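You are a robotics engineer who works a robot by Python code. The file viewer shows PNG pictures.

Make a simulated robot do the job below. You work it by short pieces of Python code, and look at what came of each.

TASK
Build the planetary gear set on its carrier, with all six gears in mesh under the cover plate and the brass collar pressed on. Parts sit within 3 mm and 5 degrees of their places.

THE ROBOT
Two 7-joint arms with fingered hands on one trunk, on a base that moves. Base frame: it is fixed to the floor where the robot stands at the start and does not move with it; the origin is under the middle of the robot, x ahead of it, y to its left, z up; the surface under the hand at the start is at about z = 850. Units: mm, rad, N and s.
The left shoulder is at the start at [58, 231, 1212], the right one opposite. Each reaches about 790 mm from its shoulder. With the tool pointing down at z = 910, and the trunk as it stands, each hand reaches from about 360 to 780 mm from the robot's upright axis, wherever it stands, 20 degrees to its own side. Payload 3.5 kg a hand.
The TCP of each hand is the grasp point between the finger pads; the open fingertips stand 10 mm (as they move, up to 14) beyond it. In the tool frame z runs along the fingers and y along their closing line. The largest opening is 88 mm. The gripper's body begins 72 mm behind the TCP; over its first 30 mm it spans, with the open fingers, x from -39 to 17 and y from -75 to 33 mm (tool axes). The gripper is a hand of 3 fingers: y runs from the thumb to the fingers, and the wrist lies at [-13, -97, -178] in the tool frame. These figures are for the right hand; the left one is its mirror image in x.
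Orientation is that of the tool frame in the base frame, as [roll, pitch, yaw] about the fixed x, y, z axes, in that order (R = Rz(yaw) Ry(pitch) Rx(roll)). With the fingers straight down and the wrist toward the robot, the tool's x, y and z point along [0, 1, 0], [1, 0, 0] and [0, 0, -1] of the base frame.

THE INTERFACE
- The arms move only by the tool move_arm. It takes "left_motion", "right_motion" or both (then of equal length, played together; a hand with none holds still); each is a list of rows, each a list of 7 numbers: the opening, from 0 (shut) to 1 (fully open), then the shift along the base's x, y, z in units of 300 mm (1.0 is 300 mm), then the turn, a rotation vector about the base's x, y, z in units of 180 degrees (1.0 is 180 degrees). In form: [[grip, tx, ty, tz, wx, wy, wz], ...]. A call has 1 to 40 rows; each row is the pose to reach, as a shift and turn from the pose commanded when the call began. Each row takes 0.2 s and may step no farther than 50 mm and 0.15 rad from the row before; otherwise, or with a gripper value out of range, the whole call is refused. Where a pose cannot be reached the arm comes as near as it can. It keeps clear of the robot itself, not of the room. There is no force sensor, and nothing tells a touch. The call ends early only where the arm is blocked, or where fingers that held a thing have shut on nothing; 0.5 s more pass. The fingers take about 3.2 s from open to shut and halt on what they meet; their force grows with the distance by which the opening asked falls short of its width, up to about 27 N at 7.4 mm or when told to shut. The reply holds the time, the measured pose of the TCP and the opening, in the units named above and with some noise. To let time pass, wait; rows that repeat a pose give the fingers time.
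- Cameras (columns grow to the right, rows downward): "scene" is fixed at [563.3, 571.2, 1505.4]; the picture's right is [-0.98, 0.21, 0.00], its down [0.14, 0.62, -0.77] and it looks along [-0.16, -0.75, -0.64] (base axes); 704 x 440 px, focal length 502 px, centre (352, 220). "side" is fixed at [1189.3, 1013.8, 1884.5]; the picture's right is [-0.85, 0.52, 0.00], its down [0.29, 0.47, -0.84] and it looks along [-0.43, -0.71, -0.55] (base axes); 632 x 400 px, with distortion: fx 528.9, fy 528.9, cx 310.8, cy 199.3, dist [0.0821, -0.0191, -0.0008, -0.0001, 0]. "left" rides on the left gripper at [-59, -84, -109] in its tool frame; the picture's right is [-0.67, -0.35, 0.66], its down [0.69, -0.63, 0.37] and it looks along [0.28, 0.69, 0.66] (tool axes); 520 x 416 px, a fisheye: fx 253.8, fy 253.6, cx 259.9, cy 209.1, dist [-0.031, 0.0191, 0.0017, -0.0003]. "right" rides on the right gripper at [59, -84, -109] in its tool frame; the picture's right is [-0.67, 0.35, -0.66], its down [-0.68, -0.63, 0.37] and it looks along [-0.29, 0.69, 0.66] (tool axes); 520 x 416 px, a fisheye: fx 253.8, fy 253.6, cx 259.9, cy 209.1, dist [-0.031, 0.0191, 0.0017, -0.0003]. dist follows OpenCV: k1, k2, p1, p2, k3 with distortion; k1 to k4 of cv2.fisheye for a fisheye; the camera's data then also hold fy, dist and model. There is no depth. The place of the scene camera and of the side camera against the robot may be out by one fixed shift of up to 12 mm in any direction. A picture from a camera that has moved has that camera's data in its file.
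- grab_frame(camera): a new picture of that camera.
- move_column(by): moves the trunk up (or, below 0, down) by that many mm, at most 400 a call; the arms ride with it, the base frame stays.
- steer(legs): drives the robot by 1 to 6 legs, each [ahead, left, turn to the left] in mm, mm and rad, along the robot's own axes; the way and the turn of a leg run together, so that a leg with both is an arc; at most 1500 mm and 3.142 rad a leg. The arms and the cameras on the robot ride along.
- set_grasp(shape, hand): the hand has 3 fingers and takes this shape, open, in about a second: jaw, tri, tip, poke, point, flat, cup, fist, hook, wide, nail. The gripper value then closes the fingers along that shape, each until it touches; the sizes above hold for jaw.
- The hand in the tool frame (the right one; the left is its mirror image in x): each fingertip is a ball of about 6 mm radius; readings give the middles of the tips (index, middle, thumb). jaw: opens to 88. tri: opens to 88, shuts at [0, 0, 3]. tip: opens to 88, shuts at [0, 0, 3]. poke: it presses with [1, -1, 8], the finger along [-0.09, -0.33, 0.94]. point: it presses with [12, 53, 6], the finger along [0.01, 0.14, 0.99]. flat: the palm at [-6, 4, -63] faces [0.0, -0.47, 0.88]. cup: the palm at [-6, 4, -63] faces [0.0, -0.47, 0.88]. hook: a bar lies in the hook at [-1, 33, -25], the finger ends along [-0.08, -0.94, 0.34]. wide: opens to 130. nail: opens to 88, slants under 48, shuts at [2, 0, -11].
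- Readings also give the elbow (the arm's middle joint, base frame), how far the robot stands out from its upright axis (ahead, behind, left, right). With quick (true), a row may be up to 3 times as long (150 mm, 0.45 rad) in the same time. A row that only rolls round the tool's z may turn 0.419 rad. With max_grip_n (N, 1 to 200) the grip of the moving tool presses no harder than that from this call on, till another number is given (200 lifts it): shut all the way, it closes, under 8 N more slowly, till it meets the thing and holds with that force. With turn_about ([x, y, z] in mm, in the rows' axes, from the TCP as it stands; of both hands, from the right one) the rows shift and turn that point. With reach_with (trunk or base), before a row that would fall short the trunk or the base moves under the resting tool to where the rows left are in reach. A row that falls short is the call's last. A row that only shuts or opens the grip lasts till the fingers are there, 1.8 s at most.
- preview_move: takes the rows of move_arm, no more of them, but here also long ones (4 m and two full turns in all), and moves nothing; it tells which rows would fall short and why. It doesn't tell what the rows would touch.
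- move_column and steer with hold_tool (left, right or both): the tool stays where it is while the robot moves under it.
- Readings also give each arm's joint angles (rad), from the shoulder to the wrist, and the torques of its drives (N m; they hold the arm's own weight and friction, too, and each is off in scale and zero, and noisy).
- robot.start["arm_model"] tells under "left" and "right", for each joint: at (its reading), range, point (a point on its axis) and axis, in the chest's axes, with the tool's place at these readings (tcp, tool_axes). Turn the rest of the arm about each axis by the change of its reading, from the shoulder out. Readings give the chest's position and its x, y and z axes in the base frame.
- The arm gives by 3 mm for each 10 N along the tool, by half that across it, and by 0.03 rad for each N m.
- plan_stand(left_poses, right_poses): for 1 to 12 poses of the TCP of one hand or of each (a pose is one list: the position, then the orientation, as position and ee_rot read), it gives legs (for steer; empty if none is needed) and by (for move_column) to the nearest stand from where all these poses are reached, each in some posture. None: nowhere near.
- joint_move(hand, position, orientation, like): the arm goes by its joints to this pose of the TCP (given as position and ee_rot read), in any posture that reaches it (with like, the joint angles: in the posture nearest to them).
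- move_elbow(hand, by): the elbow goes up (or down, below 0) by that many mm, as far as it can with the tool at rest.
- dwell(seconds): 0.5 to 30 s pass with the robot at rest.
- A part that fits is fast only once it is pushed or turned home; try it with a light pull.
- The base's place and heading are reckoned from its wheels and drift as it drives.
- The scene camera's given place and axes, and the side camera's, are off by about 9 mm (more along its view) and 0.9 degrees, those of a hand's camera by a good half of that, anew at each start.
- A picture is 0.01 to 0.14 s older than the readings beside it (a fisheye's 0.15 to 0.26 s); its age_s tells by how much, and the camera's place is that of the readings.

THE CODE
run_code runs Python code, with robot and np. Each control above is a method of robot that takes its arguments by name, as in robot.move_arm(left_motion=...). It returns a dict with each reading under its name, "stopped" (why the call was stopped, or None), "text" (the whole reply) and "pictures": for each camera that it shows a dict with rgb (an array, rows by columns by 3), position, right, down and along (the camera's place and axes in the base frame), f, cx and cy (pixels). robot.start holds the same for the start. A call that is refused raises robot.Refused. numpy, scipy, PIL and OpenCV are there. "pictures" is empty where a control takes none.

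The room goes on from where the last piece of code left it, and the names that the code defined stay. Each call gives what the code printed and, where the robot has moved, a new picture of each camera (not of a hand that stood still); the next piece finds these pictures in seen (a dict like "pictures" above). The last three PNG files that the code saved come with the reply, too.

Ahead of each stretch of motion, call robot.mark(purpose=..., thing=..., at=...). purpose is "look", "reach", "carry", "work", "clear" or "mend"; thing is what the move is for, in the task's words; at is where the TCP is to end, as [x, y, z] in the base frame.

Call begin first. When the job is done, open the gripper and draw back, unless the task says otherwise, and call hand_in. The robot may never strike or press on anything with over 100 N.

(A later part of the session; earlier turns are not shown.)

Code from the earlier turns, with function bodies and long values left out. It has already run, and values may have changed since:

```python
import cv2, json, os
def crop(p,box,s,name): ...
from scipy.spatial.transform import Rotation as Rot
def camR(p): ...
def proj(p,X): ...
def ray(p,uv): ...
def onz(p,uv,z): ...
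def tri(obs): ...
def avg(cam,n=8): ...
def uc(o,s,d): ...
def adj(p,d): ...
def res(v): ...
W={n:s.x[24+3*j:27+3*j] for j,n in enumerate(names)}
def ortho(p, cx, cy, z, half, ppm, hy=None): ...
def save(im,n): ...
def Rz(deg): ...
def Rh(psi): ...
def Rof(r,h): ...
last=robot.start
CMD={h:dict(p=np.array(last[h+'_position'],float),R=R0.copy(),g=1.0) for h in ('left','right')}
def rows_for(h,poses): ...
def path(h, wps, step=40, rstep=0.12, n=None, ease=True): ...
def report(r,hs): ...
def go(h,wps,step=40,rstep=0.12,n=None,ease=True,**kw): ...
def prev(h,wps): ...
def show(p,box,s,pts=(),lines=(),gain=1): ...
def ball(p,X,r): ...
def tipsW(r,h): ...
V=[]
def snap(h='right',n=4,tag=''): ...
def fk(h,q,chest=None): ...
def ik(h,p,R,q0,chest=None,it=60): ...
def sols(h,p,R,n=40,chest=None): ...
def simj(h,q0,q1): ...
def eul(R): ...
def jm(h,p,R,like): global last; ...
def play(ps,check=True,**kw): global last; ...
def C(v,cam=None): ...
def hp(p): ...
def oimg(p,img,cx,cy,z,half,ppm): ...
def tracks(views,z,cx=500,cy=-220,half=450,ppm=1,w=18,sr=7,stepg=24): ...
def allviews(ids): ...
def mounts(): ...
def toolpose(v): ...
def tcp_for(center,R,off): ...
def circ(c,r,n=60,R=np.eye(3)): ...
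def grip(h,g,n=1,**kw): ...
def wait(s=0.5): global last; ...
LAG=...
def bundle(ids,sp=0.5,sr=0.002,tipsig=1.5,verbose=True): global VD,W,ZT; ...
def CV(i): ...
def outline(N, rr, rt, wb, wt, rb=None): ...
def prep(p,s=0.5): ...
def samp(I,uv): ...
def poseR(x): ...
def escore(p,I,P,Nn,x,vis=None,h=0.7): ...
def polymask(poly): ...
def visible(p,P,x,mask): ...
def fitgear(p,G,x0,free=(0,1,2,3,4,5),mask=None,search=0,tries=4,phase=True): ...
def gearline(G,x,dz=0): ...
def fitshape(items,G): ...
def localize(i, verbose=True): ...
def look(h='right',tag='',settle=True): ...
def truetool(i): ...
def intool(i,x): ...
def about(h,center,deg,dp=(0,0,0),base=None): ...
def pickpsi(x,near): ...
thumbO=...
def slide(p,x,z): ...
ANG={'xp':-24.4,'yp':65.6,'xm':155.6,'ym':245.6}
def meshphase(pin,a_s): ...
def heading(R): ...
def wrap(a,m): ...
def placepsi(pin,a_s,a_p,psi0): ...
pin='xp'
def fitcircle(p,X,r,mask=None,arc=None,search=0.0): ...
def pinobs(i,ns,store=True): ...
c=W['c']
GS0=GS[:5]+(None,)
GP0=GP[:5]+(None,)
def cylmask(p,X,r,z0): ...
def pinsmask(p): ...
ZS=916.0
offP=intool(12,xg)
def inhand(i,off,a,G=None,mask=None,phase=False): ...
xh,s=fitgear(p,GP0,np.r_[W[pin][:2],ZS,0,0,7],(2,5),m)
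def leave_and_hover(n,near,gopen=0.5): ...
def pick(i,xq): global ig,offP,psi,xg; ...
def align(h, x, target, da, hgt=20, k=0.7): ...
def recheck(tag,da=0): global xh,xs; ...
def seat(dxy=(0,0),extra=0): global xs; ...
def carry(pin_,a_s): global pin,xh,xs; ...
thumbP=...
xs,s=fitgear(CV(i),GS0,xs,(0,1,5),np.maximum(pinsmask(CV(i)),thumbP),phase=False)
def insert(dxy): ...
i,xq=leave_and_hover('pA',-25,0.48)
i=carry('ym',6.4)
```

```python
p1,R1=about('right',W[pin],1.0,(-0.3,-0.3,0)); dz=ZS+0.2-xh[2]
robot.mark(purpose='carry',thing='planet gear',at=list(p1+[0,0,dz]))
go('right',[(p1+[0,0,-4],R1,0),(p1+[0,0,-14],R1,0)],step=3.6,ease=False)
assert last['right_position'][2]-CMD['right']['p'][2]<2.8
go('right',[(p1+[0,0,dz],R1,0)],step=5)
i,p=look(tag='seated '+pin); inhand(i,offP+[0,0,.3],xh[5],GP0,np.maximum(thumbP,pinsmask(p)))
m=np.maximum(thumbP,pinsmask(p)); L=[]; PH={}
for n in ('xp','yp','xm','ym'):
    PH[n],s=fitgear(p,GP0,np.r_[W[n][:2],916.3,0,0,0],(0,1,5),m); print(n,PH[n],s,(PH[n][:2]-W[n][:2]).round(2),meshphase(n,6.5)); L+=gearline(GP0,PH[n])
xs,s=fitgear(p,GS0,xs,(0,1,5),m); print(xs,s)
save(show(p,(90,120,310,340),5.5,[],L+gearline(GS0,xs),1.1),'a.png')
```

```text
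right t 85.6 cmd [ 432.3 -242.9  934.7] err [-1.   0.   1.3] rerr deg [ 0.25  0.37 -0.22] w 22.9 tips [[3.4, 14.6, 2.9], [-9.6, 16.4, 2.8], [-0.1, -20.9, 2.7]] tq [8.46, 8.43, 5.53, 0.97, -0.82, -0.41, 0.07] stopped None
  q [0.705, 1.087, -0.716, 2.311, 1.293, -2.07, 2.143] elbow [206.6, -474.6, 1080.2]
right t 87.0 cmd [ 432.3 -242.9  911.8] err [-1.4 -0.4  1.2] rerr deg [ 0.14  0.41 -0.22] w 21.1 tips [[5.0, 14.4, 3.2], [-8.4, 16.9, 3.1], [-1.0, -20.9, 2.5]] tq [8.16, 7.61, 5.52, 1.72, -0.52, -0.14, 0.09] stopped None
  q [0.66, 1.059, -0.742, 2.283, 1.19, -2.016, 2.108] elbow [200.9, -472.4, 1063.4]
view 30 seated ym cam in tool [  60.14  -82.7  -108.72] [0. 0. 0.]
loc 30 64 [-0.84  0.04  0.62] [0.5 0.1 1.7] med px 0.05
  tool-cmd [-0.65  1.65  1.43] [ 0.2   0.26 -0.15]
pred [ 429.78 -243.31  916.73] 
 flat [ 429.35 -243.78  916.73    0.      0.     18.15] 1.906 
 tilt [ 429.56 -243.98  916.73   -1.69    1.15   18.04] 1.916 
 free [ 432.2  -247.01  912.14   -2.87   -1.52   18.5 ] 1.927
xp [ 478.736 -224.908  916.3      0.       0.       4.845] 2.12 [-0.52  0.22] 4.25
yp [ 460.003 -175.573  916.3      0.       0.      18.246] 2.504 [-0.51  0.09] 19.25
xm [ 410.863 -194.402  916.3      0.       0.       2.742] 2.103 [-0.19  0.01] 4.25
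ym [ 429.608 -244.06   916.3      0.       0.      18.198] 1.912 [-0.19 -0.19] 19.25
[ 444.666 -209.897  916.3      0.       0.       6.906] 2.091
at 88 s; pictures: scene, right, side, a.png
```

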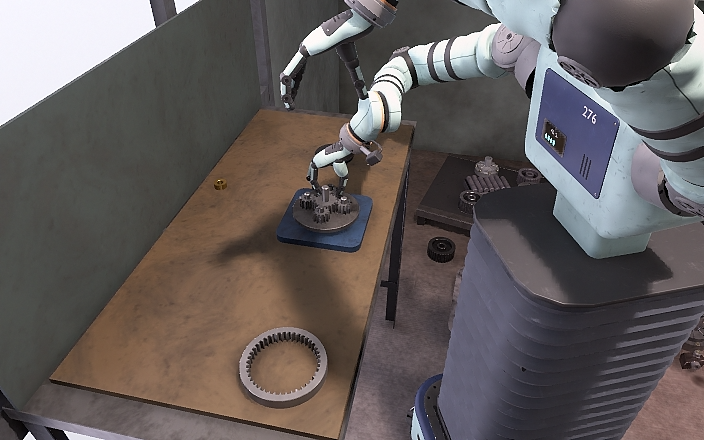

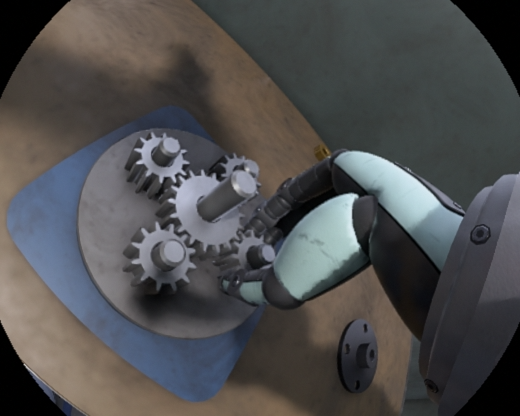

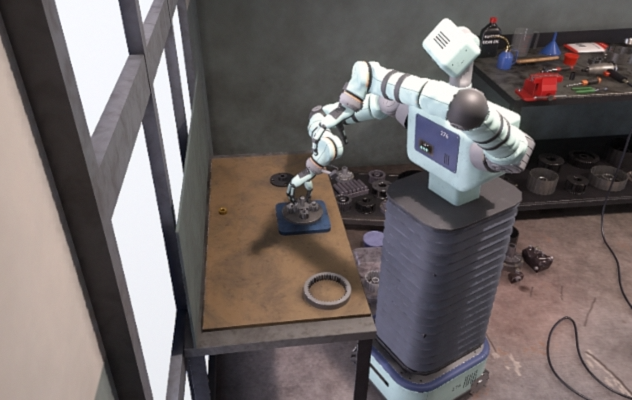

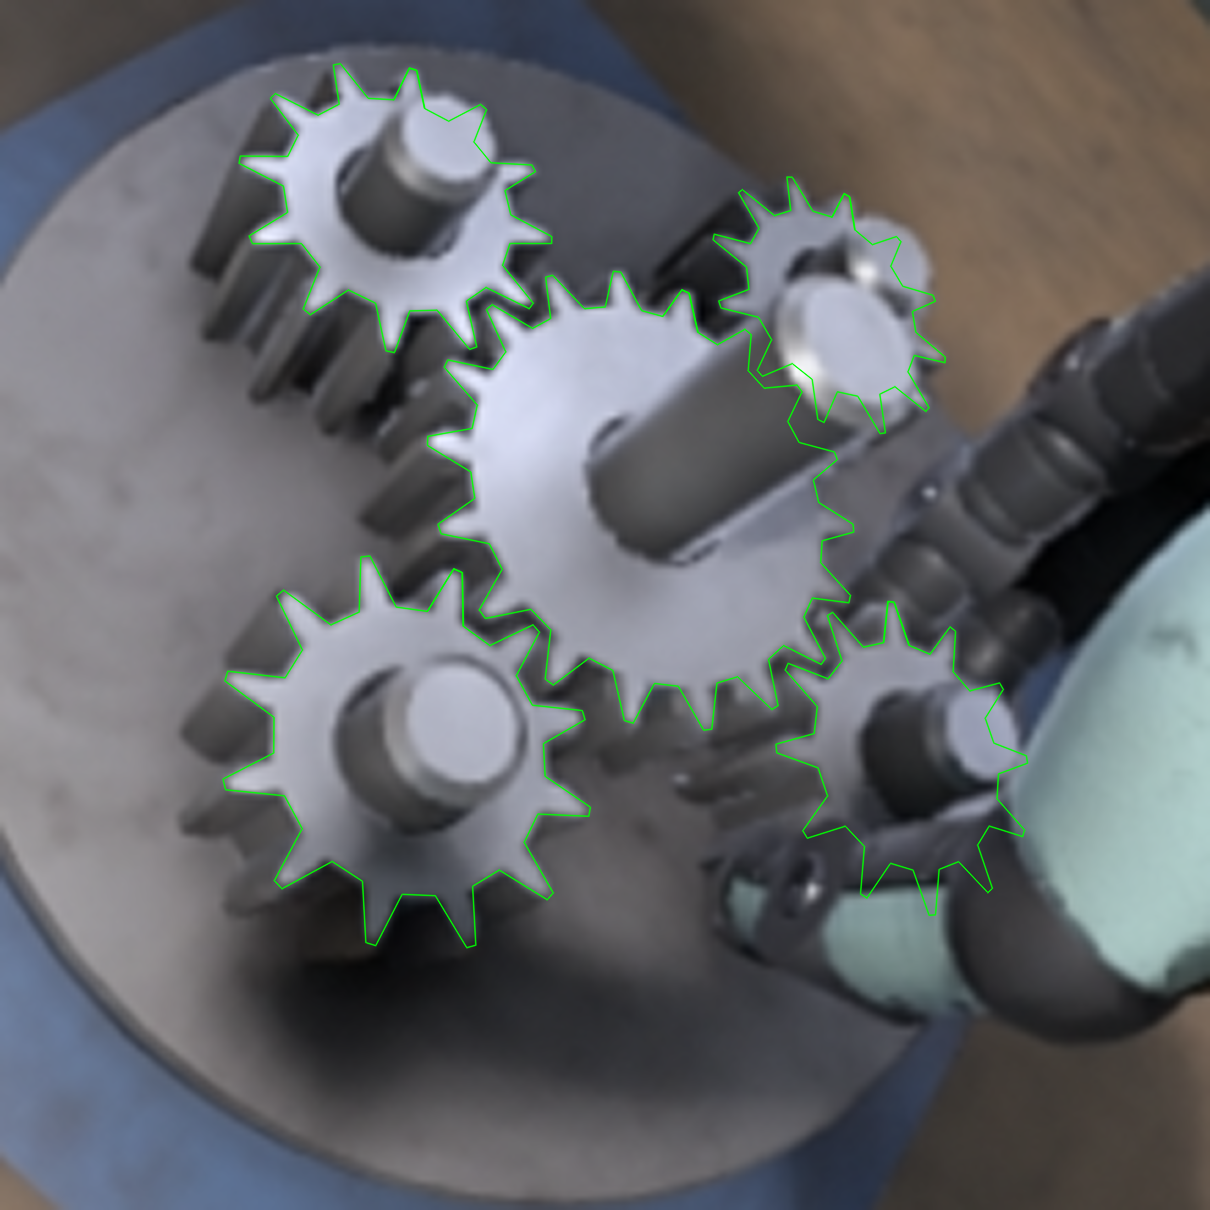

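```python
rg=W['ring']; SC=C(avg('scene',10),'scene')
def polar(p,X,r0,r1,na=1440,nr=120):
    a,r=np.meshgrid(np.arange(na)*2*np.pi/na,np.linspace(r1,r0,nr))
    q=proj(p,np.stack([X[0]+r*np.cos(a),X[1]+r*np.sin(a),X[2]+0*a],-1).reshape(-1,3)).reshape(nr,na,2).astype(np.float32)
    return cv2.remap(p['rgb'].astype(np.float32),q[...,0],q[...,1],cv2.INTER_CUBIC)
ims=[]
for nme,p in (('scene',SC),(8,CV(8)),(9,CV(9)),(13,CV(13)),(1,CV(1))):
    X,r,s=fitcircle(p,rg,64,search=1.5); im=polar(p,X,44,68); ims.append(im)
    f=np.fft.rfft(polar(p,X,51.5,54,nr=6).mean((0,2))); k=30+np.abs(f[30:56]).argmax(); print(nme,X,r,s,'N',k,'phase',(-np.degrees(np.angle(f[k]))/k)%(360/k))
save(np.vstack(ims)*1.3,'a.png')
def best(h,p,R,q0,dz=0):
    ch=(np.array(last['chest position'])+[0,0,dz],last['chest axes']); q,e,el=ik(h,p,R,q0,ch); return q.round(2),round(e*300,1),el.round()
def pair(ctr,al,z,r=57.5):
    u=np.array([np.cos(np.radians(al)),np.sin(np.radians(al)),0]); b=np.array([ctr[0],ctr[1],z])
    return {'right':(b-r*u,Rh(al)),'left':(b+r*u,Rh(al-180))}
for ctr,als,z in ((c,[111],914),(rg,[65,70,75,80,85,90],881)):
    for al in als:
        for dz in (0,-100):
            print(al,dz,[best(h,*pair(ctr,al,z)[h],[1.2,0.7,-0.8,1.2,2.0,-1.2,-0.3],dz) for h in ('right','left')])
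def pl(p,R): return [float(a) for a in p]+[float(a) for a in eul(R)]
for al in (70,80,90):
    S=[pair(rg,al,881),pair(rg,al,970),pair(c,111,975),pair(c,111,914)]
    print(al,robot.plan_stand(left_poses=[pl(*s['left']) for s in S],right_poses=[pl(*s['right']) for s in S])['text'])
```

```text
scene [569.912 129.638 882.596] 64.58551339426872 2.523057699203491 N 42 phase 1.4875858851841517
8 [568.753 127.443 882.596] 65.16250140517809 1.697694182395935 N 42 phase 1.9303003946940105
9 [569.098 126.892 882.596] 65.04245782386282 1.8095563650131226 N 42 phase 2.366703578404018
13 [568.944 127.453 882.596] 66.2715168518949 1.9519456624984741 N 42 phase 2.130943116687593
1 [568.819 127.894 882.596] 65.11253426035945 1.4730523824691772 N 42 phase 2.1691391354515437
111 0 [(array([ 0.89,  1.04, -0.74,  1.45,  2.48, -1.83, -0.9 ]), np.float64(0.0), array([ 246., -457., 1099.])), (array([ 1.34,  0.28, -1.24,  1.53,  1.35, -1.13,  0.64]), np.float64(0.0), array([ 348.,  221., 1098.]))]
111 -100 [(array([ 1.05,  1.14, -0.72,  1.51,  2.69, -1.97, -0.71]), np.float64(0.2), array([ 253., -466., 1050.])), (array([ 1.54,  0.35, -1.18,  1.6 ,  1.58, -1.24,  0.73]), np.float64(0.0), array([ 364.,  223., 1069.]))]
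65 0 [(array([ 1.27,  0.33, -1.13,  1.15,  1.55, -1.01,  0.12]), np.float64(0.0), array([ 344., -242., 1087.])), (array([ 1.37,  0.35, -0.62,  0.15,  2.19, -2.06, -1.33]), np.float64(17.2), array([ 345.,  289., 1101.]))]
65 -100 [(array([ 1.43,  0.42, -1.1 ,  1.28,  1.7 , -1.17,  0.27]), np.float64(0.0), array([ 360., -254., 1044.])), (array([ 1.45,  0.52, -0.83,  0.43,  2.55, -2.2 , -1.01]), np.float64(0.0), array([ 360.,  283., 1064.]))]
70 0 [(array([ 1.27,  0.31, -1.1 ,  1.08,  1.65, -1.04, -0.05]), np.float64(0.3), array([ 344., -236., 1087.])), (array([ 1.33,  0.42, -0.82,  0.28,  2.36, -1.95, -1.26]), np.float64(0.2), array([ 354.,  267., 1120.]))]
70 -100 [(array([ 1.43,  0.41, -1.07,  1.21,  1.78, -1.2 ,  0.11]), np.float64(0.1), array([ 360., -249., 1042.])), (array([ 1.37,  0.61, -0.82,  0.65,  2.52, -2.08, -0.91]), np.float64(0.0), array([ 351.,  316., 1051.]))]
75 0 [(array([ 1.28,  0.28, -1.06,  0.99,  1.74, -1.09, -0.22]), np.float64(0.3), array([ 344., -227., 1087.])), (array([ 1.22,  0.54, -0.82,  0.6 ,  2.33, -1.84, -1.09]), np.float64(0.1), array([ 340.,  311., 1101.]))]
75 -100 [(array([ 1.43,  0.38, -1.05,  1.13,  1.87, -1.24, -0.04]), np.float64(0.1), array([ 360., -242., 1041.])), (array([ 1.32,  0.68, -0.82,  0.81,  2.48, -1.97, -0.83]), np.float64(0.0), array([ 342.,  339., 1043.]))]
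80 0 [(array([ 1.29,  0.24, -1.01,  0.89,  1.83, -1.16, -0.38]), np.float64(0.0), array([ 344., -214., 1088.])), (array([ 1.16,  0.61, -0.81,  0.77,  2.3 , -1.74, -0.99]), np.float64(0.0), array([ 329.,  336., 1093.]))]
80 -100 [(array([ 1.43,  0.34, -1.  ,  1.04,  1.94, -1.3 , -0.18]), np.float64(0.1), array([ 360., -232., 1040.])), (array([ 1.27,  0.73, -0.81,  0.93,  2.44, -1.87, -0.76]), np.float64(0.1), array([ 333.,  358., 1038.]))]
85 0 [(array([ 1.31,  0.19, -0.97,  0.76,  1.9 , -1.23, -0.54]), np.float64(0.0), array([ 344., -198., 1092.])), (array([ 1.11,  0.67, -0.81,  0.9 ,  2.25, -1.65, -0.9 ]), np.float64(0.2), array([ 319.,  355., 1086.]))]
85 -100 [(array([ 1.45,  0.3 , -0.97,  0.94,  2.01, -1.37, -0.32]), np.float64(0.1), array([ 359., -219., 1040.])), (array([ 1.23,  0.78, -0.81,  1.04,  2.39, -1.78, -0.68]), np.float64(0.0), array([ 324.,  374., 1034.]))]
90 0 [(array([ 1.35,  0.12, -0.93,  0.59,  1.99, -1.31, -0.71]), np.float64(0.1), array([ 343., -176., 1101.])), (array([ 1.07,  0.72, -0.81,  1.01,  2.21, -1.56, -0.82]), np.float64(0.0), array([ 309.,  371., 1082.]))]
90 -100 [(array([ 1.47,  0.25, -0.94,  0.81,  2.08, -1.44, -0.45]), np.float64(0.2), array([ 359., -202., 1044.])), (array([ 1.2 ,  0.83, -0.8 ,  1.15,  2.34, -1.69, -0.61]), np.float64(0.0), array([ 316.,  389., 1031.]))]
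70 legs: [[150.0, 0.0, 0.0]]
by: 0.0
80 legs: [[150.0, 0.0, 0.0]]
by: 0.0
90 legs: [[150.0, 0.0, 0.0]]
by: 0.0
at 88 s; pictures: scene, side, a.png
```

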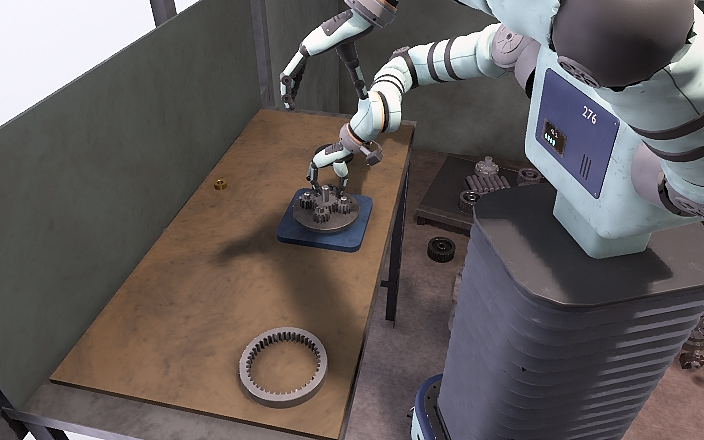

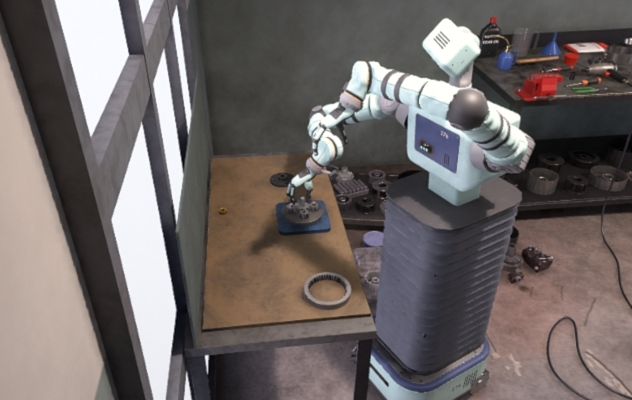

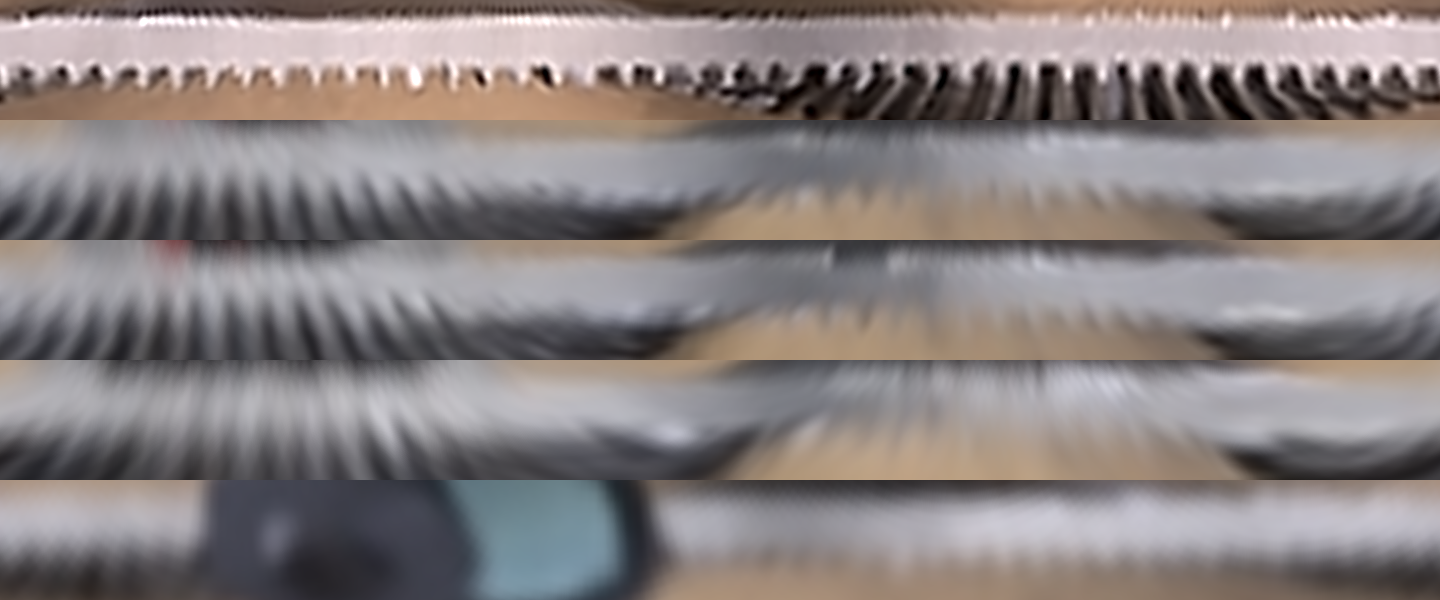

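```python
rg=np.array([569.2,128.0,882.6])
def prev2(seq):
    a={h+'_motion':rows_for(h,[(s[h][0],s[h][1],g) for s,g in seq]) for h in ('left','right')}
    print(robot.preview_move(**a)['text'])
cur={h:(CMD[h]['p'].copy(),CMD[h]['R']) for h in CMD}
up=dict(cur); up['right']=(cur['right'][0]+[0,0,60],cur['right'][1])
for al in (75,80,85):
    mid={'left':(np.array([520,130,1080.]),Rh(-50)),'right':(np.array([490,-100,990.]),Rh(30))}
    print('al',al)
    prev2([(up,.45),(mid,.4),(pair(rg,al,920,58),.38),(pair(rg,al,881,58),.38),(pair(rg,al,881,58),.15),(pair(rg,al,950,58),.15),(pair((rg+c)/2,(al+111)/2,980,58),.15),(pair(c,111,980,58),.15),(pair(c,111,914,58),.15)])
```

```text
al 75
every row is in reach
left fingertips at the last pose, as now bent (base frame): [[435.0, -201.0, 913.0], [449.0, -197.0, 912.0], [404.0, -107.0, 914.0]]
right fingertips at the last pose, as now bent (base frame): [[456.0, -253.0, 911.0], [468.0, -245.0, 911.0], [473.0, -283.0, 911.0]]
al 80
every row is in reach
left fingertips at the last pose, as now bent (base frame): [[435.0, -201.0, 913.0], [449.0, -197.0, 912.0], [404.0, -107.0, 914.0]]
right fingertips at the last pose, as now bent (base frame): [[456.0, -253.0, 911.0], [468.0, -245.0, 911.0], [473.0, -283.0, 911.0]]
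al 85
every row is in reach
left fingertips at the last pose, as now bent (base frame): [[435.0, -201.0, 913.0], [449.0, -197.0, 912.0], [404.0, -107.0, 914.0]]
right fingertips at the last pose, as now bent (base frame): [[456.0, -253.0, 911.0], [468.0, -245.0, 911.0], [473.0, -283.0, 911.0]]
at 88 s; pictures: scene, side
```

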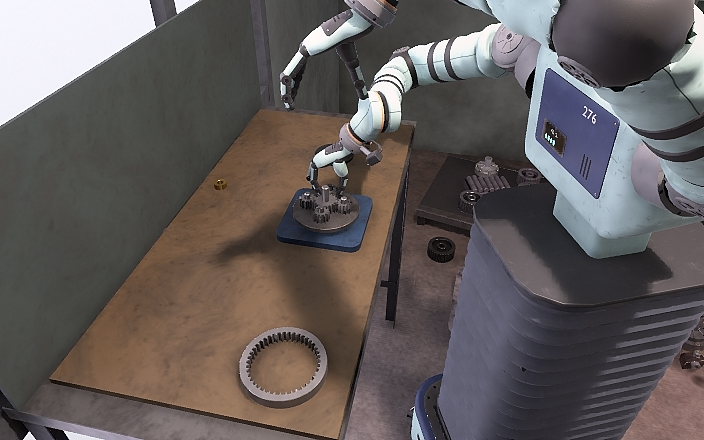

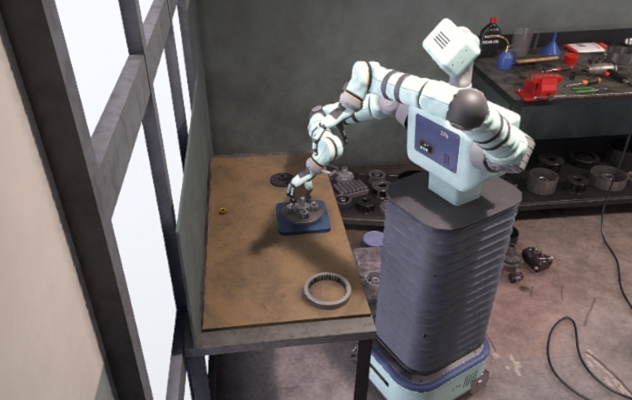

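```python
def pair(ctr,al,z,r=57.5,lat=2.0):
    u=np.array([np.cos(np.radians(al)),np.sin(np.radians(al)),0]); b=np.array([ctr[0],ctr[1],z])+lat*Rz(90)@u
    return {'right':(b-r*u,Rh(al)),'left':(b+r*u,Rh(al-180))}
p0=CMD['right']['p'].copy()
robot.mark(purpose='clear',thing='planet gear',at=list(p0+[0,0,60]))
grip('right',0.47)
go('right',[(p0+[0,0,60],None,0.47)],step=30,ease=False)
snap('right',tag='after planets'); LAG[len(V)-1]=np.array([0,0,1.]); iAP=len(V)-1
al=81.8; H=pair(rg,al,918)
wr=[((480,-110,988),25,.42),(H['right'][0]+[-6,-25,28],al-4,.4),(H['right'][0],al,.4)]
wl=[((520,150,1100),-45,.65),(H['left'][0]+[0,22,35],al-176,.4),(H['left'][0],al-180,.4)]
n=max(len(path('right',wr,44)),len(path('left',wl,44)))
ps={'right':path('right',wr,44,n=n),'left':path('left',wl,44,n=n)}; print(n,[len(a) for a in ps.values()])
def hull(h,p,R,g):
    s=1 if h=='right' else -1; k=30+30*g
    return p+np.array([[0,44*g+6,3],[0,k-6,-25],[0,k-8,-45],[0,15,-80],[0,-44*g-6,0],[s*59,-84,-109],[-s*13,-97,-178],[0,-40,-120]])@R.T
print([round(np.linalg.norm(hull('right',*a)[:,None]-hull('left',*b)[None],axis=2).min()) for a,b in zip(ps['right'],ps['left'])])
robot.mark(purpose='reach',thing='ring gear',at=list(pair(rg,al,881)['right'][0]))
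play(ps)
iR,pR=look('right','above ring'); iL,pL=look('left','above ring',settle=False)
GR=(42,55.3,50.9,2.2,0.45,None)
save(np.hstack([show(pR,(100,100,330,360),3,[],gearline(GR,np.r_[rg,0,0,1.9])+[circ(rg,65)],1.2),show(pL,(190,100,420,360),3,[],gearline(GR,np.r_[rg,0,0,1.9])+[circ(rg,65)],1.2)]),'a.png')
```

```text
right t 89.0 cmd [ 432.3 -242.9  911.8] err [-1.3 -0.5  1.5] rerr deg [ 0.2   0.39 -0.22] w 40.1 tips [[5.3, 26.1, 3.1], [-8.2, 27.7, 4.4], [-0.5, -26.7, 2.7]] tq [8.01, 7.36, 5.11, 1.69, -0.42, 0.01, 0.03] stopped None
  q [0.66, 1.061, -0.742, 2.283, 1.192, -2.016, 2.108] elbow [200.9, -472.4, 1063.4]
right t 89.9 cmd [ 432.3 -242.9  971.8] err [-0.8 -0.8  1.4] rerr deg [ 0.2   0.39 -0.22] w 40.2 tips [[5.3, 26.1, 3.1], [-8.2, 27.7, 4.4], [-0.5, -26.7, 2.7]] tq [8.57, 6.79, 5.06, 0.69, -0.36, -0.04, 0.03] stopped None
  q [0.789, 1.131, -0.681, 2.342, 1.456, -2.149, 2.201] elbow [213.8, -478.0, 1099.1]
view 31 after planets cam in tool [  58.9   -83.22 -108.91] [0. 0. 0.]
18 [18, 18]
[202, 208, 218, 231, 246, 254, 245, 230, 212, 196, 179, 163, 147, 131, 115, 97, 73, 43]
right t 94.5 cmd [559.   71.4 918. ] err [1.5 1.7 1. ] rerr deg [-0.29 -0.13 -0.14] w 34.9 tips [[4.8, 24.4, 4.4], [-9.6, 24.1, 4.2], [-0.9, -25.6, 3.2]] tq [14.14, 3.9, 4.02, 3.41, 0.23, 0.36, 0.07] stopped None
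left t 94.5 cmd [575.4 185.2 918. ] err [1.3 3.9 0.8] rerr deg [ 0.03 -0.    0.06] w 35.9 tips [[-4.8, 24.2, 2.7], [9.5, 24.1, 2.8], [-0.2, -23.9, 2.1]] tq [15.73, 5.7, 3.31, 0.66, 0.49, 0.04, -0.03] stopped None
  q [1.218, 0.185, -0.686, 0.984, 1.649, -1.457, -0.265] elbow [335.7, -208.2, 1067.9]
  q [1.25, 0.771, -1.045, 0.958, 2.475, -1.607, -0.932] elbow [325.4, 371.7, 1130.4]
view 32 above ring cam in tool [  58.41  -85.12 -110.19] [0. 0. 0.]
loc 32 31 [ 1.53 -1.61 -0.47] [-1.9  1.4 -0.6] med px 0.08
  tool-cmd [ 1.79 -1.36  1.52] [-0.24 -0.05 -0.06]
view 33 above ring cam in tool [ -59.29  -83.41 -109.05] [0. 0. 0.]
loc 33 16 [1.38 2.49 0.91] [-4.5 -1.   2.4] med px 0.12
  tool-cmd [1.23 4.72 0.55] [-0.1  -0.03  0.38]
at 95 s; pictures: scene, right, left, side, a.png
```

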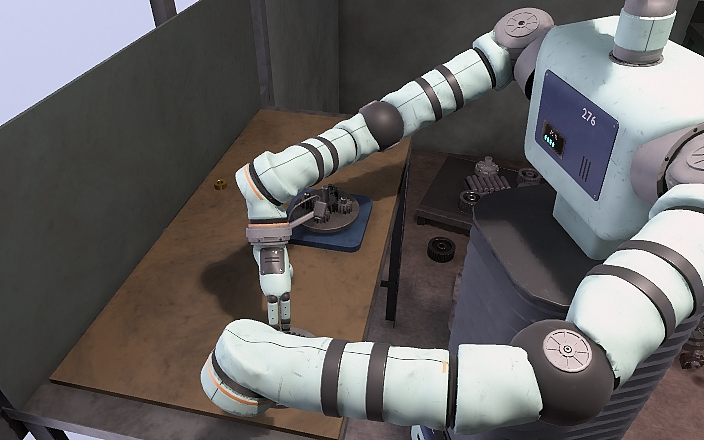

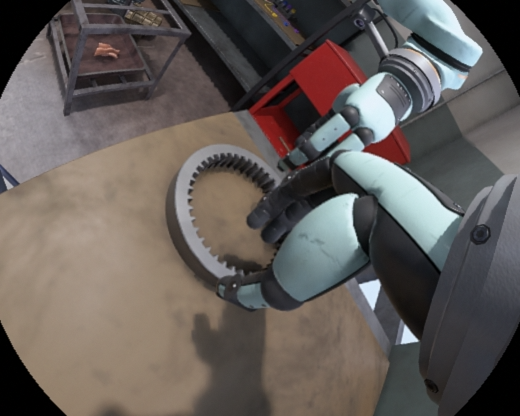

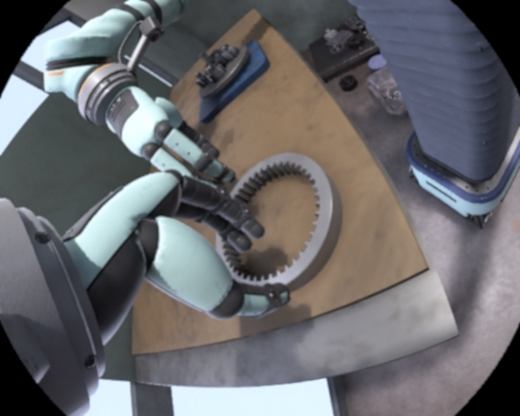

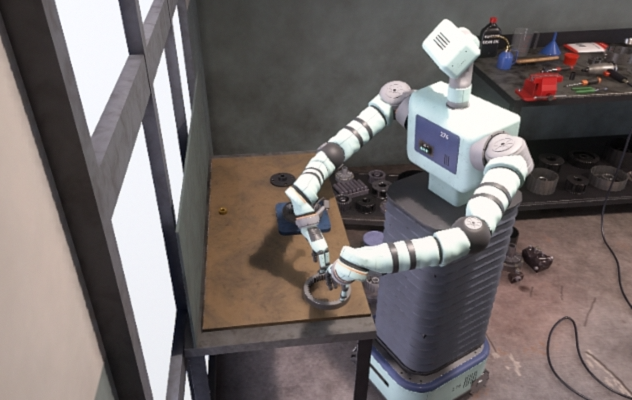

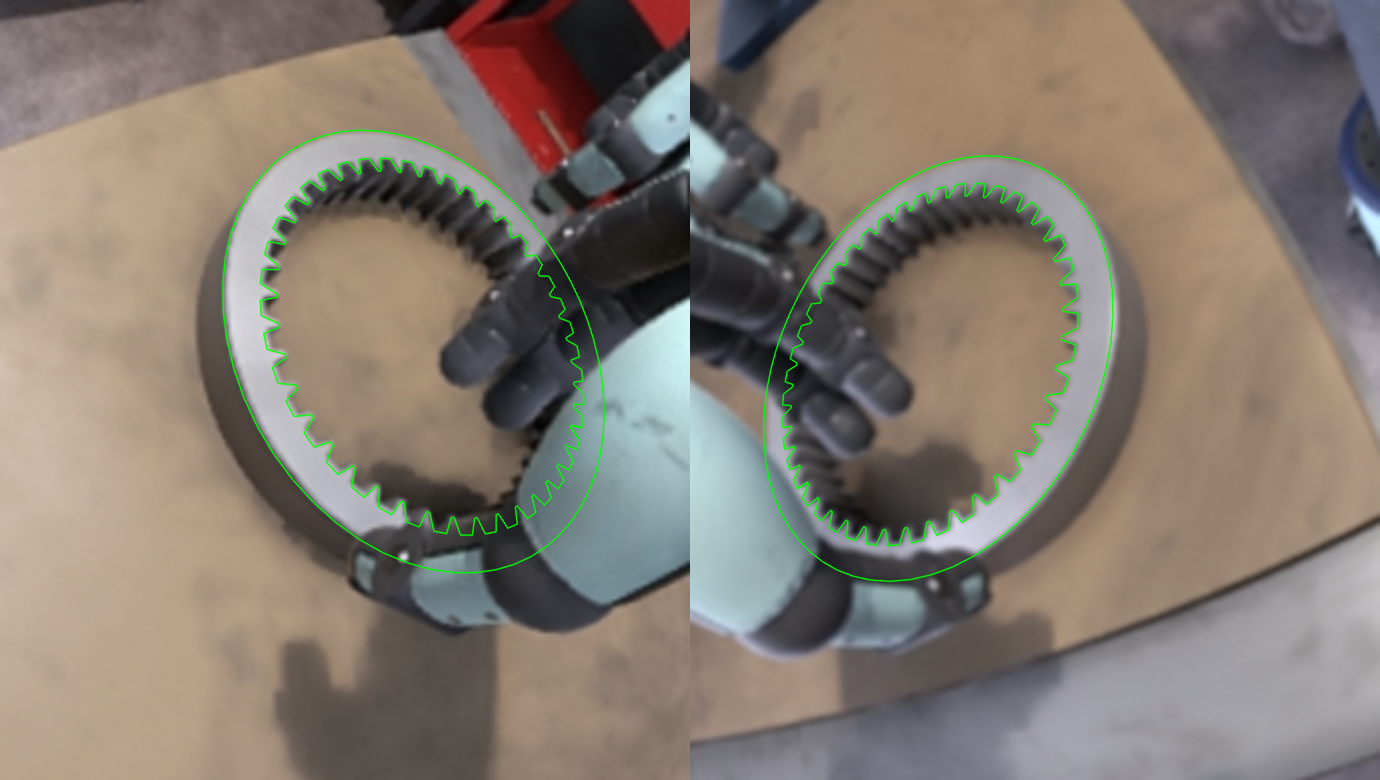

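```python
handR=polymask([[(214,282),(226,272),(240,274),(262,270),(272,258),(258,238),(244,222),(258,198),(285,172),(270,165),(285,140),(330,90),(520,90),(520,416),(400,330),(280,315),(222,300)]])
handL=polymask([[(294,288),(280,280),(250,285),(236,276),(222,255),(210,235),(240,255),(256,248),(266,230),(250,200),(235,185),(240,170),(200,130),(0,130),(0,416),(150,300),(230,322),(290,305)]])
GR=(42,55.3,50.9,2.2,0.45,64.7)
xr,s=fitgear(pR,GR,np.r_[rg,0,0,1.9],(0,1,5),handR,search=0.8,tries=2); print(xr,s)
xl,s=fitgear(pL,GR,np.r_[rg,0,0,1.9],(0,1,5),handL,search=0.8,tries=2); print(xl,s)
GR=fitshape([(pR,xr,handR)],GR); print(GR)
xr,s=fitgear(pR,GR,xr,(0,1,5),handR,phase=False,tries=2); print(xr,s,fitgear(pR,GR,xr,mask=handR,phase=False,tries=2))
xl,s=fitgear(pL,GR,xl,(0,1,5),handL,phase=False,tries=2); print(xl,s,fitgear(pL,GR,xl,mask=handL,phase=False,tries=2))
p=localize(iAP); m=np.maximum(thumbO,pinsmask(p)); L=[]
for n in ('xp','yp','xm','ym'):
    PH[n],s=fitgear(p,GP0,np.r_[W[n][:2],916.3,0,0,0],(0,1,5),m,search=0.8,tries=2); print(n,PH[n],s,'ring phase',(ANG[n]+(180+12*(PH[n][5]-ANG[n]))/42)%(360/42)); L+=gearline(GP0,PH[n])
save(show(p,(90,150,310,370),5,[],L,1.1),'a.png')
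```

```text
[569.476 128.3   882.6     0.      0.      1.528] 1.795
[568.66  128.812 882.6     0.      0.      1.654] 1.473
(42, 54.72, 51.09, 2.28, 0.34, 64.68)
[569.271 128.29  882.6     0.      0.      1.567] 1.862 (array([569.348, 128.708, 881.868,  -0.133,   0.355,   1.584]), np.float64(1.88))
[568.634 128.936 882.6     0.      0.      1.677] 1.556 (array([568.799, 128.214, 881.748,   0.022,  -0.42 ,   1.857]), np.float64(1.579))
loc 31 108 [-0.68  0.44  0.27] [0.1 1.4 1.8] med px 0.04
xp [ 478.846 -224.907  916.3      0.       0.       4.532] 2.355 ring phase 5.29497524963174
yp [ 460.093 -175.573  916.3      0.       0.      18.387] 2.382 ring phase 4.967748458825287
xm [ 410.86  -194.376  916.3      0.       0.       2.804] 2.289 ring phase 4.801122517658618
ym [ 429.571 -244.087  916.3      0.       0.      18.847] 2.031 ring phase 5.099081810357466
at 95 s; pictures: a.png
```

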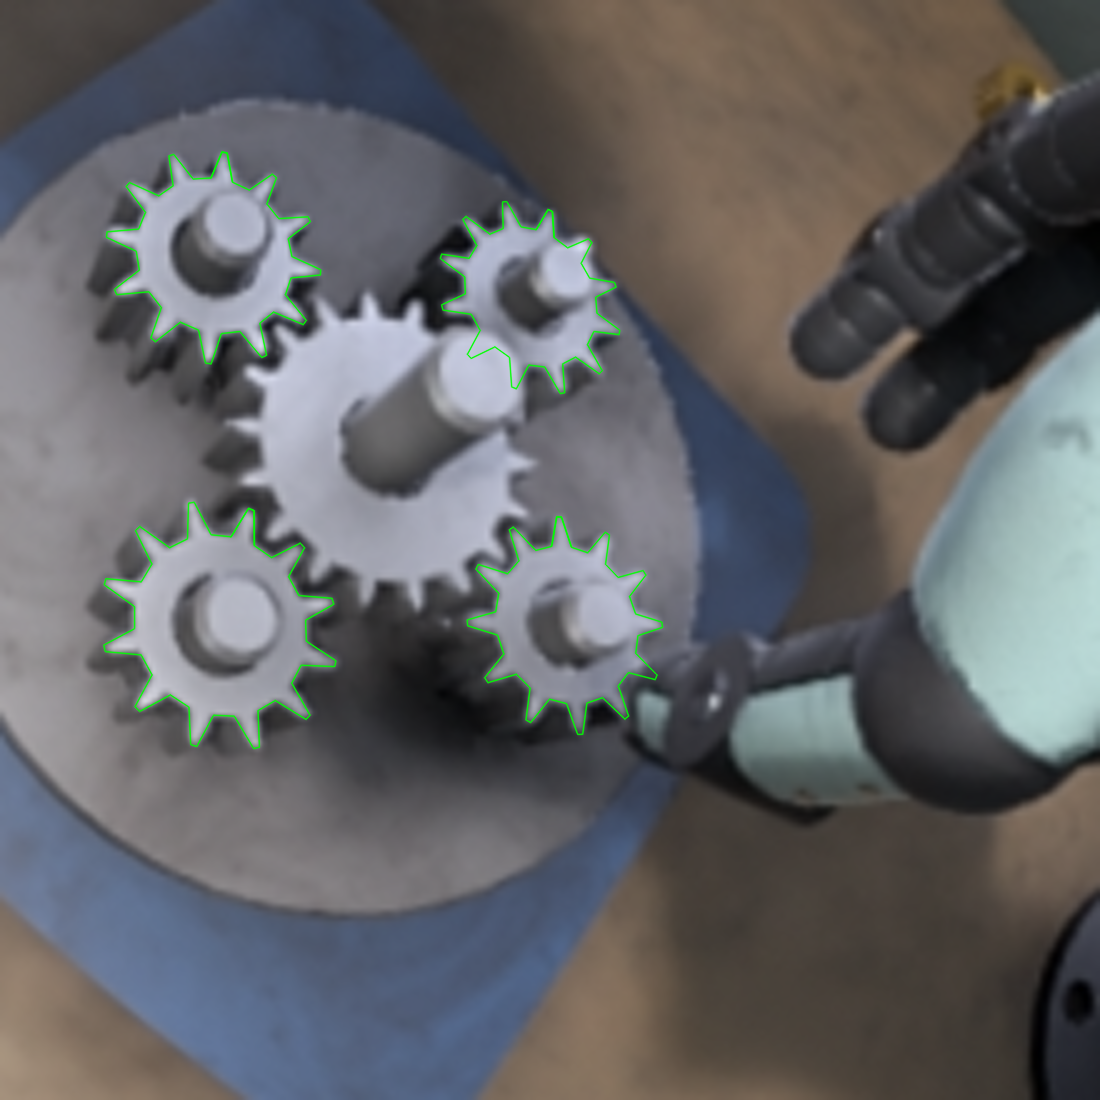

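```python
def go2(ws,step=40,rstep=0.12,n=None,ease=True,**kw):
    n=n or max(len(path(h,w,step,rstep,None,ease)) for h,w in ws.items())
    return play({h:path(h,w,step,rstep,n,ease) for h,w in ws.items()},**kw)
rg=np.array([569.2,128.4,882.6]); al=81.6
G=pair(rg,al,879.0); E={'right':np.array([1.4,0,0]),'left':np.array([1.1,3.2,0])}
robot.mark(purpose='reach',thing='ring gear',at=list(G['right'][0]))
go2({h:[(G[h][0]-E[h]+[0,0,18],G[h][1],.4),(G[h][0]-E[h],G[h][1],.4)] for h in G},step=11)
iR,pR=look('right','at ring'); iL,pL=look('left','at ring',settle=False)
for k in (iR,iL):
    P_,Q_=truetool(k); print(V[k]['hand'],'ring centre in tool',(Q_.T@(rg-P_)).round(1))
TR_=[truetool(k)[0]+V[k]['tips']@truetool(k)[1].T for k in (iR,iL)]
save(np.hstack([show(pR,(110,100,340,360),3,np.vstack(TR_),gearline(GR,np.r_[rg,0,0,1.6]),1.2),show(pL,(180,100,410,360),3,np.vstack(TR_),gearline(GR,np.r_[rg,0,0,1.6]),1.2)]),'a.png')
```

```text
right t 96.9 cmd [557.4  71.8 879. ] err [-0.  -0.   0.8] rerr deg [-0.29 -0.13  0.06] w 34.9 tips [[4.8, 24.4, 4.4], [-9.6, 24.1, 4.2], [-0.9, -25.6, 3.2]] tq [14.16, 3.2, 3.59, 3.6, 0.18, 0.38, 0.08] stopped None
left t 96.9 cmd [574.5 182.4 879. ] err [-2.   1.6 -1.4] rerr deg [-0.03  0.01 -0.14] w 35.9 tips [[-4.8, 24.2, 2.7], [9.5, 24.1, 2.8], [-0.2, -23.9, 2.1]] tq [15.45, 4.86, 3.12, 0.05, 0.58, -0.14, -0.11] stopped None
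  q [1.168, 0.154, -0.695, 0.927, 1.6, -1.384, -0.358] elbow [327.1, -207.4, 1054.0]
  q [1.197, 0.716, -1.037, 0.906, 2.423, -1.567, -1.005] elbow [322.9, 356.0, 1108.8]
view 34 at ring cam in tool [  57.37  -83.96 -109.09] [0. 0. 0.]
loc 34 25 [ 0.8  -2.13  0.71] [0.4 1.6 1.2] med px 0.08
  tool-cmd [ 0.8  -2.77  1.17] [-0.27  0.02  0.15]
view 35 at ring cam in tool [ -57.89  -85.79 -112.65] [0. 0. 0.]
loc 35 13 [1.05 1.37 0.24] [-2.3 -1.2  2.4] med px 0.07
  tool-cmd [-0.89  3.24  1.  ] [-0.09  0.06  0.08]
right ring centre in tool [-2.3 60.3 -2.7]
left ring centre in tool [ 3.9 57.3 -2.5]
at 97 s; pictures: scene, right, left, side, a.png
```

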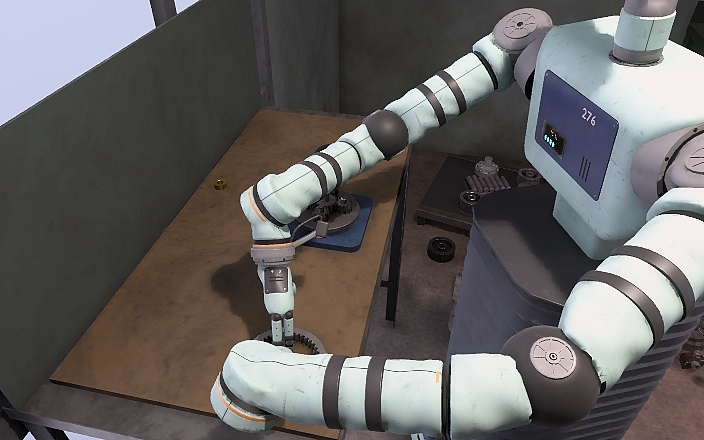

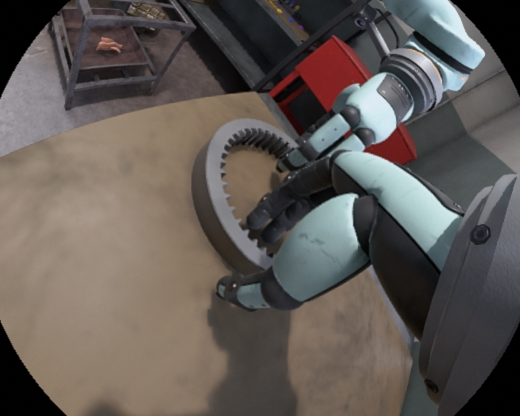

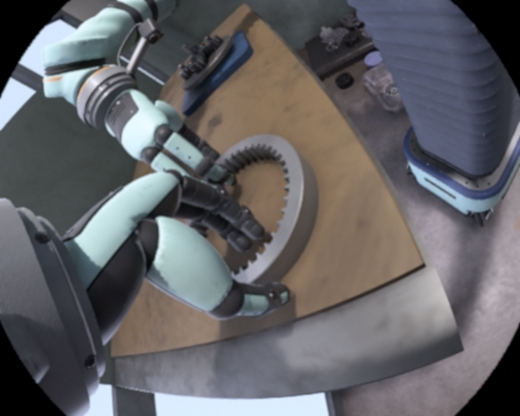

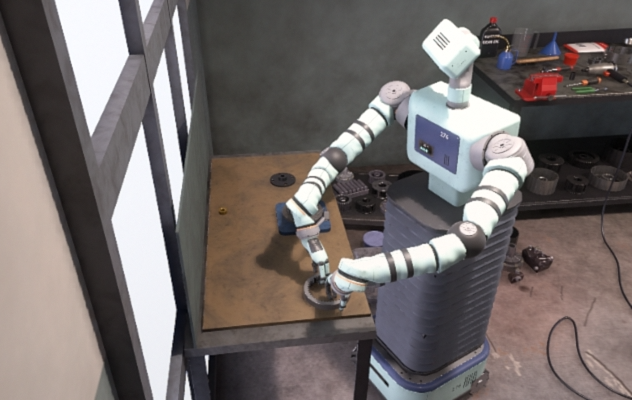

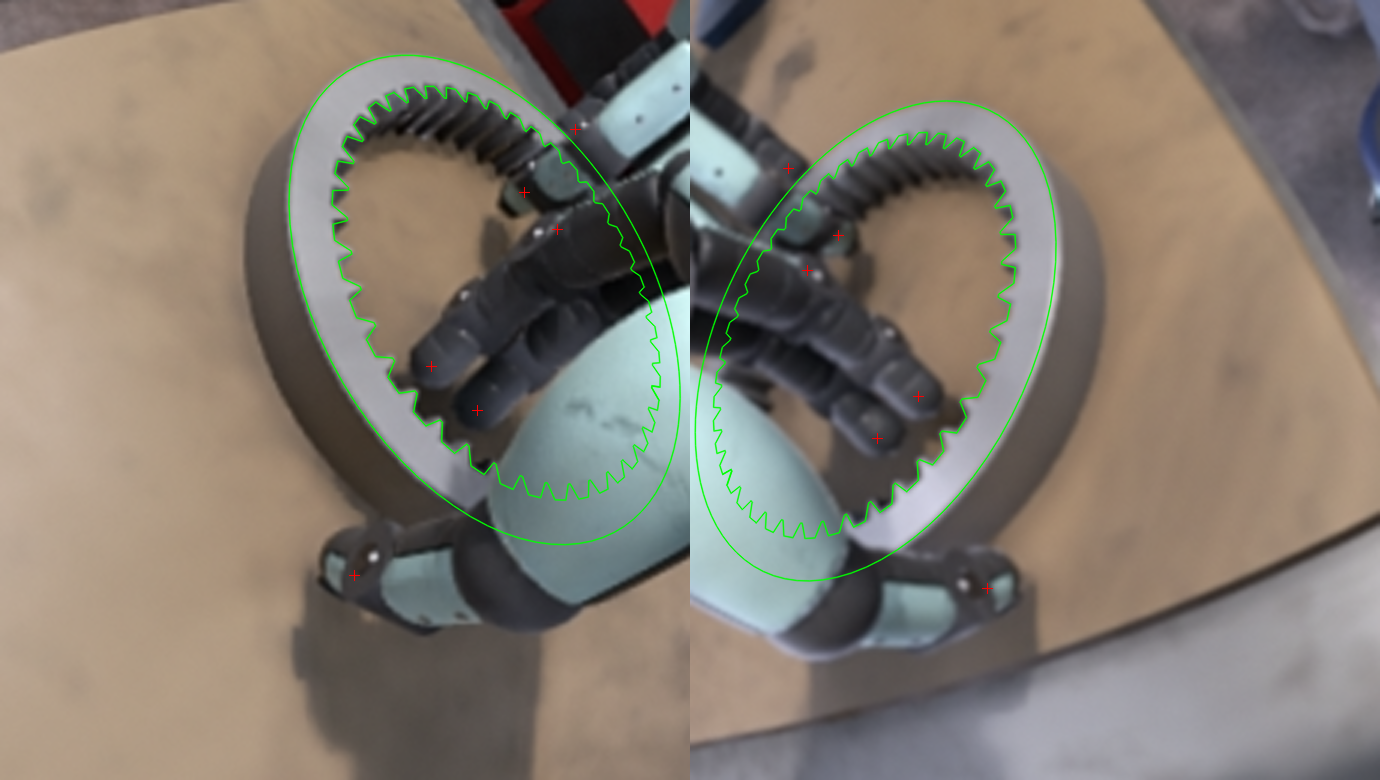

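```python
robot.mark(purpose='reach',thing='ring gear',at=list(CMD['right']['p']+[0.3,2.2,0]))
a={'right':CMD['right']['p']+[0.3,2.2,-0.3],'left':CMD['left']['p']+[1.4,0,-0.3]}
play({h:[(a[h],CMD[h]['R'],.33),(a[h],CMD[h]['R'],0.0)] for h in a},max_grip_n=27)
handR=polymask([[(218,275),(230,258),(250,256),(240,238),(246,215),(262,195),(285,172),(278,155),(290,135),(330,90),(520,90),(520,416),(400,330),(280,315),(222,300)]])
handL=polymask([[(290,280),(280,265),(258,266),(268,245),(262,222),(245,198),(232,185),(236,165),(200,130),(0,130),(0,416),(150,300),(230,322),(290,305)]])
def ringlook(tag,x0,settle=True,search=1.6):
    global iR,iL,pR,pL
    iR,pR=look('right',tag,settle); iL,pL=look('left',tag,False); out=[]
    for k,p,m in ((iR,pR,handR),(iL,pL,handL)):
        x,s=fitgear(p,GR,x0,(0,1,5),m,search=search,phase=False,tries=1); x,s=fitgear(p,GR,x,mask=m,phase=False,tries=3); out.append(x); print(V[k]['hand'],x.round(2),s,'in tool',intool(k,x).round(2))
    save(np.hstack([show(pR,(110,90,340,350),3,[],gearline(GR,out[0]),1.2),show(pL,(180,90,410,350),3,[],gearline(GR,out[1]),1.2)]),'a.png'); return out
xr,xl=ringlook('ring gripped',np.r_[rg,0,0,1.6],False)
def rigid(base,c0,c1,da,tilt=(0,0)):
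    dR=Rz(da)@Rot.from_rotvec(np.radians([tilt[0],tilt[1],0])).as_matrix()
    return {h:(np.array(c1)+dR@(base[h]['p']-c0),dR@base[h]['R'],base[h]['g']) for h in base}
def carry2(c0,seq,**kw):
    base={h:dict(CMD[h]) for h in CMD}; S=[rigid(base,np.array(c0),*s) for s in seq]
    return play({h:[s[h] for s in S] for h in ('right','left')},**kw)
if max(last['right_gripper_width'],last['left_gripper_width'])<18:
    robot.mark(purpose='carry',thing='ring gear',at=list(pair(c,110.7,913)['right'][0]))
    carry2(rg,[(rg+[0,0,z],0) for z in (3,9,17,25,30)])
    xr,xl=ringlook('ring lifted',xr+[0,0,30,0,0,0])
```

```text
right t 100.4 cmd [557.7  74.  878.7] err [ 0.2 -0.4  0.9] rerr deg [-0.29 -0.13  0.12] w 8.4 tips [[7.7, 9.2, 2.7], [-8.2, 11.6, 2.8], [2.8, -11.4, 2.5]] tq [14.37, 4.09, 3.91, 3.45, 0.01, 0.44, 0.04] stopped None
left t 100.4 cmd [575.9 182.4 878.7] err [-3.4  1.9 -1.1] rerr deg [-0.03  0.01 -0.14] w 7.7 tips [[-5.1, 5.7, 2.3], [8.1, 6.5, 3.6], [-0.4, -13.6, 2.6]] tq [17.14, 6.0, 3.89, 0.07, 0.7, 0.02, -0.04] stopped None
  q [1.168, 0.15, -0.696, 0.927, 1.595, -1.379, -0.354] elbow [329.5, -205.6, 1052.8]
  q [1.196, 0.719, -1.035, 0.911, 2.423, -1.566, -1.004] elbow [324.4, 357.0, 1107.5]
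view 36 ring gripped cam in tool [  57.28  -84.47 -108.19] [0. 0. 0.]
loc 36 22 [ 1.43 -1.28  0.75] [ 1.6 -0.8  0.8] med px 0.07
  tool-cmd [ 1.82 -2.68  0.69] [-0.14 -0.08  0.15]
view 37 ring gripped cam in tool [ -57.97  -85.68 -112.55] [0. 0. 0.]
loc 37 11 [1.39 0.98 0.4 ] [-2.2 -1.3  2.4] med px 0.1
  tool-cmd [-2.09  3.22  1.42] [-0.06  0.06  0.11]
right [568.84 129.67 881.81   0.21  -0.18   0.3 ] 1.726 in tool [-0.83 59.07 -2.55]
left [567.44 130.61 882.93   0.42  -0.55   1.08] 1.446 in tool [ 1.6  55.34 -2.74]
right t 101.9 cmd [557.7  74.  908.7] err [ 0.5 -0.3  0.8] rerr deg [-0.16 -0.09  0.06] w 8.3 tips [[4.9, 8.0, 3.8], [-7.8, 10.3, 2.9], [1.1, -10.1, 1.6]] tq [16.27, 2.29, 4.8, 4.13, 0.73, 0.6, 0.1] stopped None
left t 101.9 cmd [575.9 182.4 908.7] err [-2.9  1.5  0.5] rerr deg [-0.2   0.03 -0.54] w 6.4 tips [[-4.1, 5.9, 2.2], [10.4, 6.9, 2.6], [2.1, -14.5, 1.6]] tq [18.31, 5.69, 4.6, -0.2, 0.62, 0.45, -0.04] stopped None
  q [1.199, 0.178, -0.689, 0.99, 1.627, -1.442, -0.272] elbow [334.7, -213.2, 1065.4]
  q [1.229, 0.757, -1.025, 0.965, 2.452, -1.609, -0.935] elbow [324.7, 363.9, 1123.8]
view 38 ring lifted cam in tool [  58.    -83.7  -109.34] [0. 0. 0.]
loc 38 35 [ 0.77 -1.33  0.74] [-0.4  1.8  0.9] med px 0.07
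  tool-cmd [ 1.03 -2.04  1.42] [-0.22 -0.02  0.09]
view 39 ring lifted cam in tool [ -58.75  -84.81 -110.71] [0. 0. 0.]
loc 39 18 [1.44 2.22 0.43] [-2.1 -2.2  3. ] med px 0.08
  tool-cmd [-2.16  3.33  1.24] [-0.27  0.13 -0.19]
right [569.93 130.63 912.18  -0.24  -3.39   8.09] 1.861 in tool [-2.59 59.66 -2.28]
left [568.97 130.33 912.16  -0.42  -3.52   0.13] 1.409 in tool [ 3.53 55.48 -1.95]
at 102 s; pictures: scene, right, left, side, a.png
```

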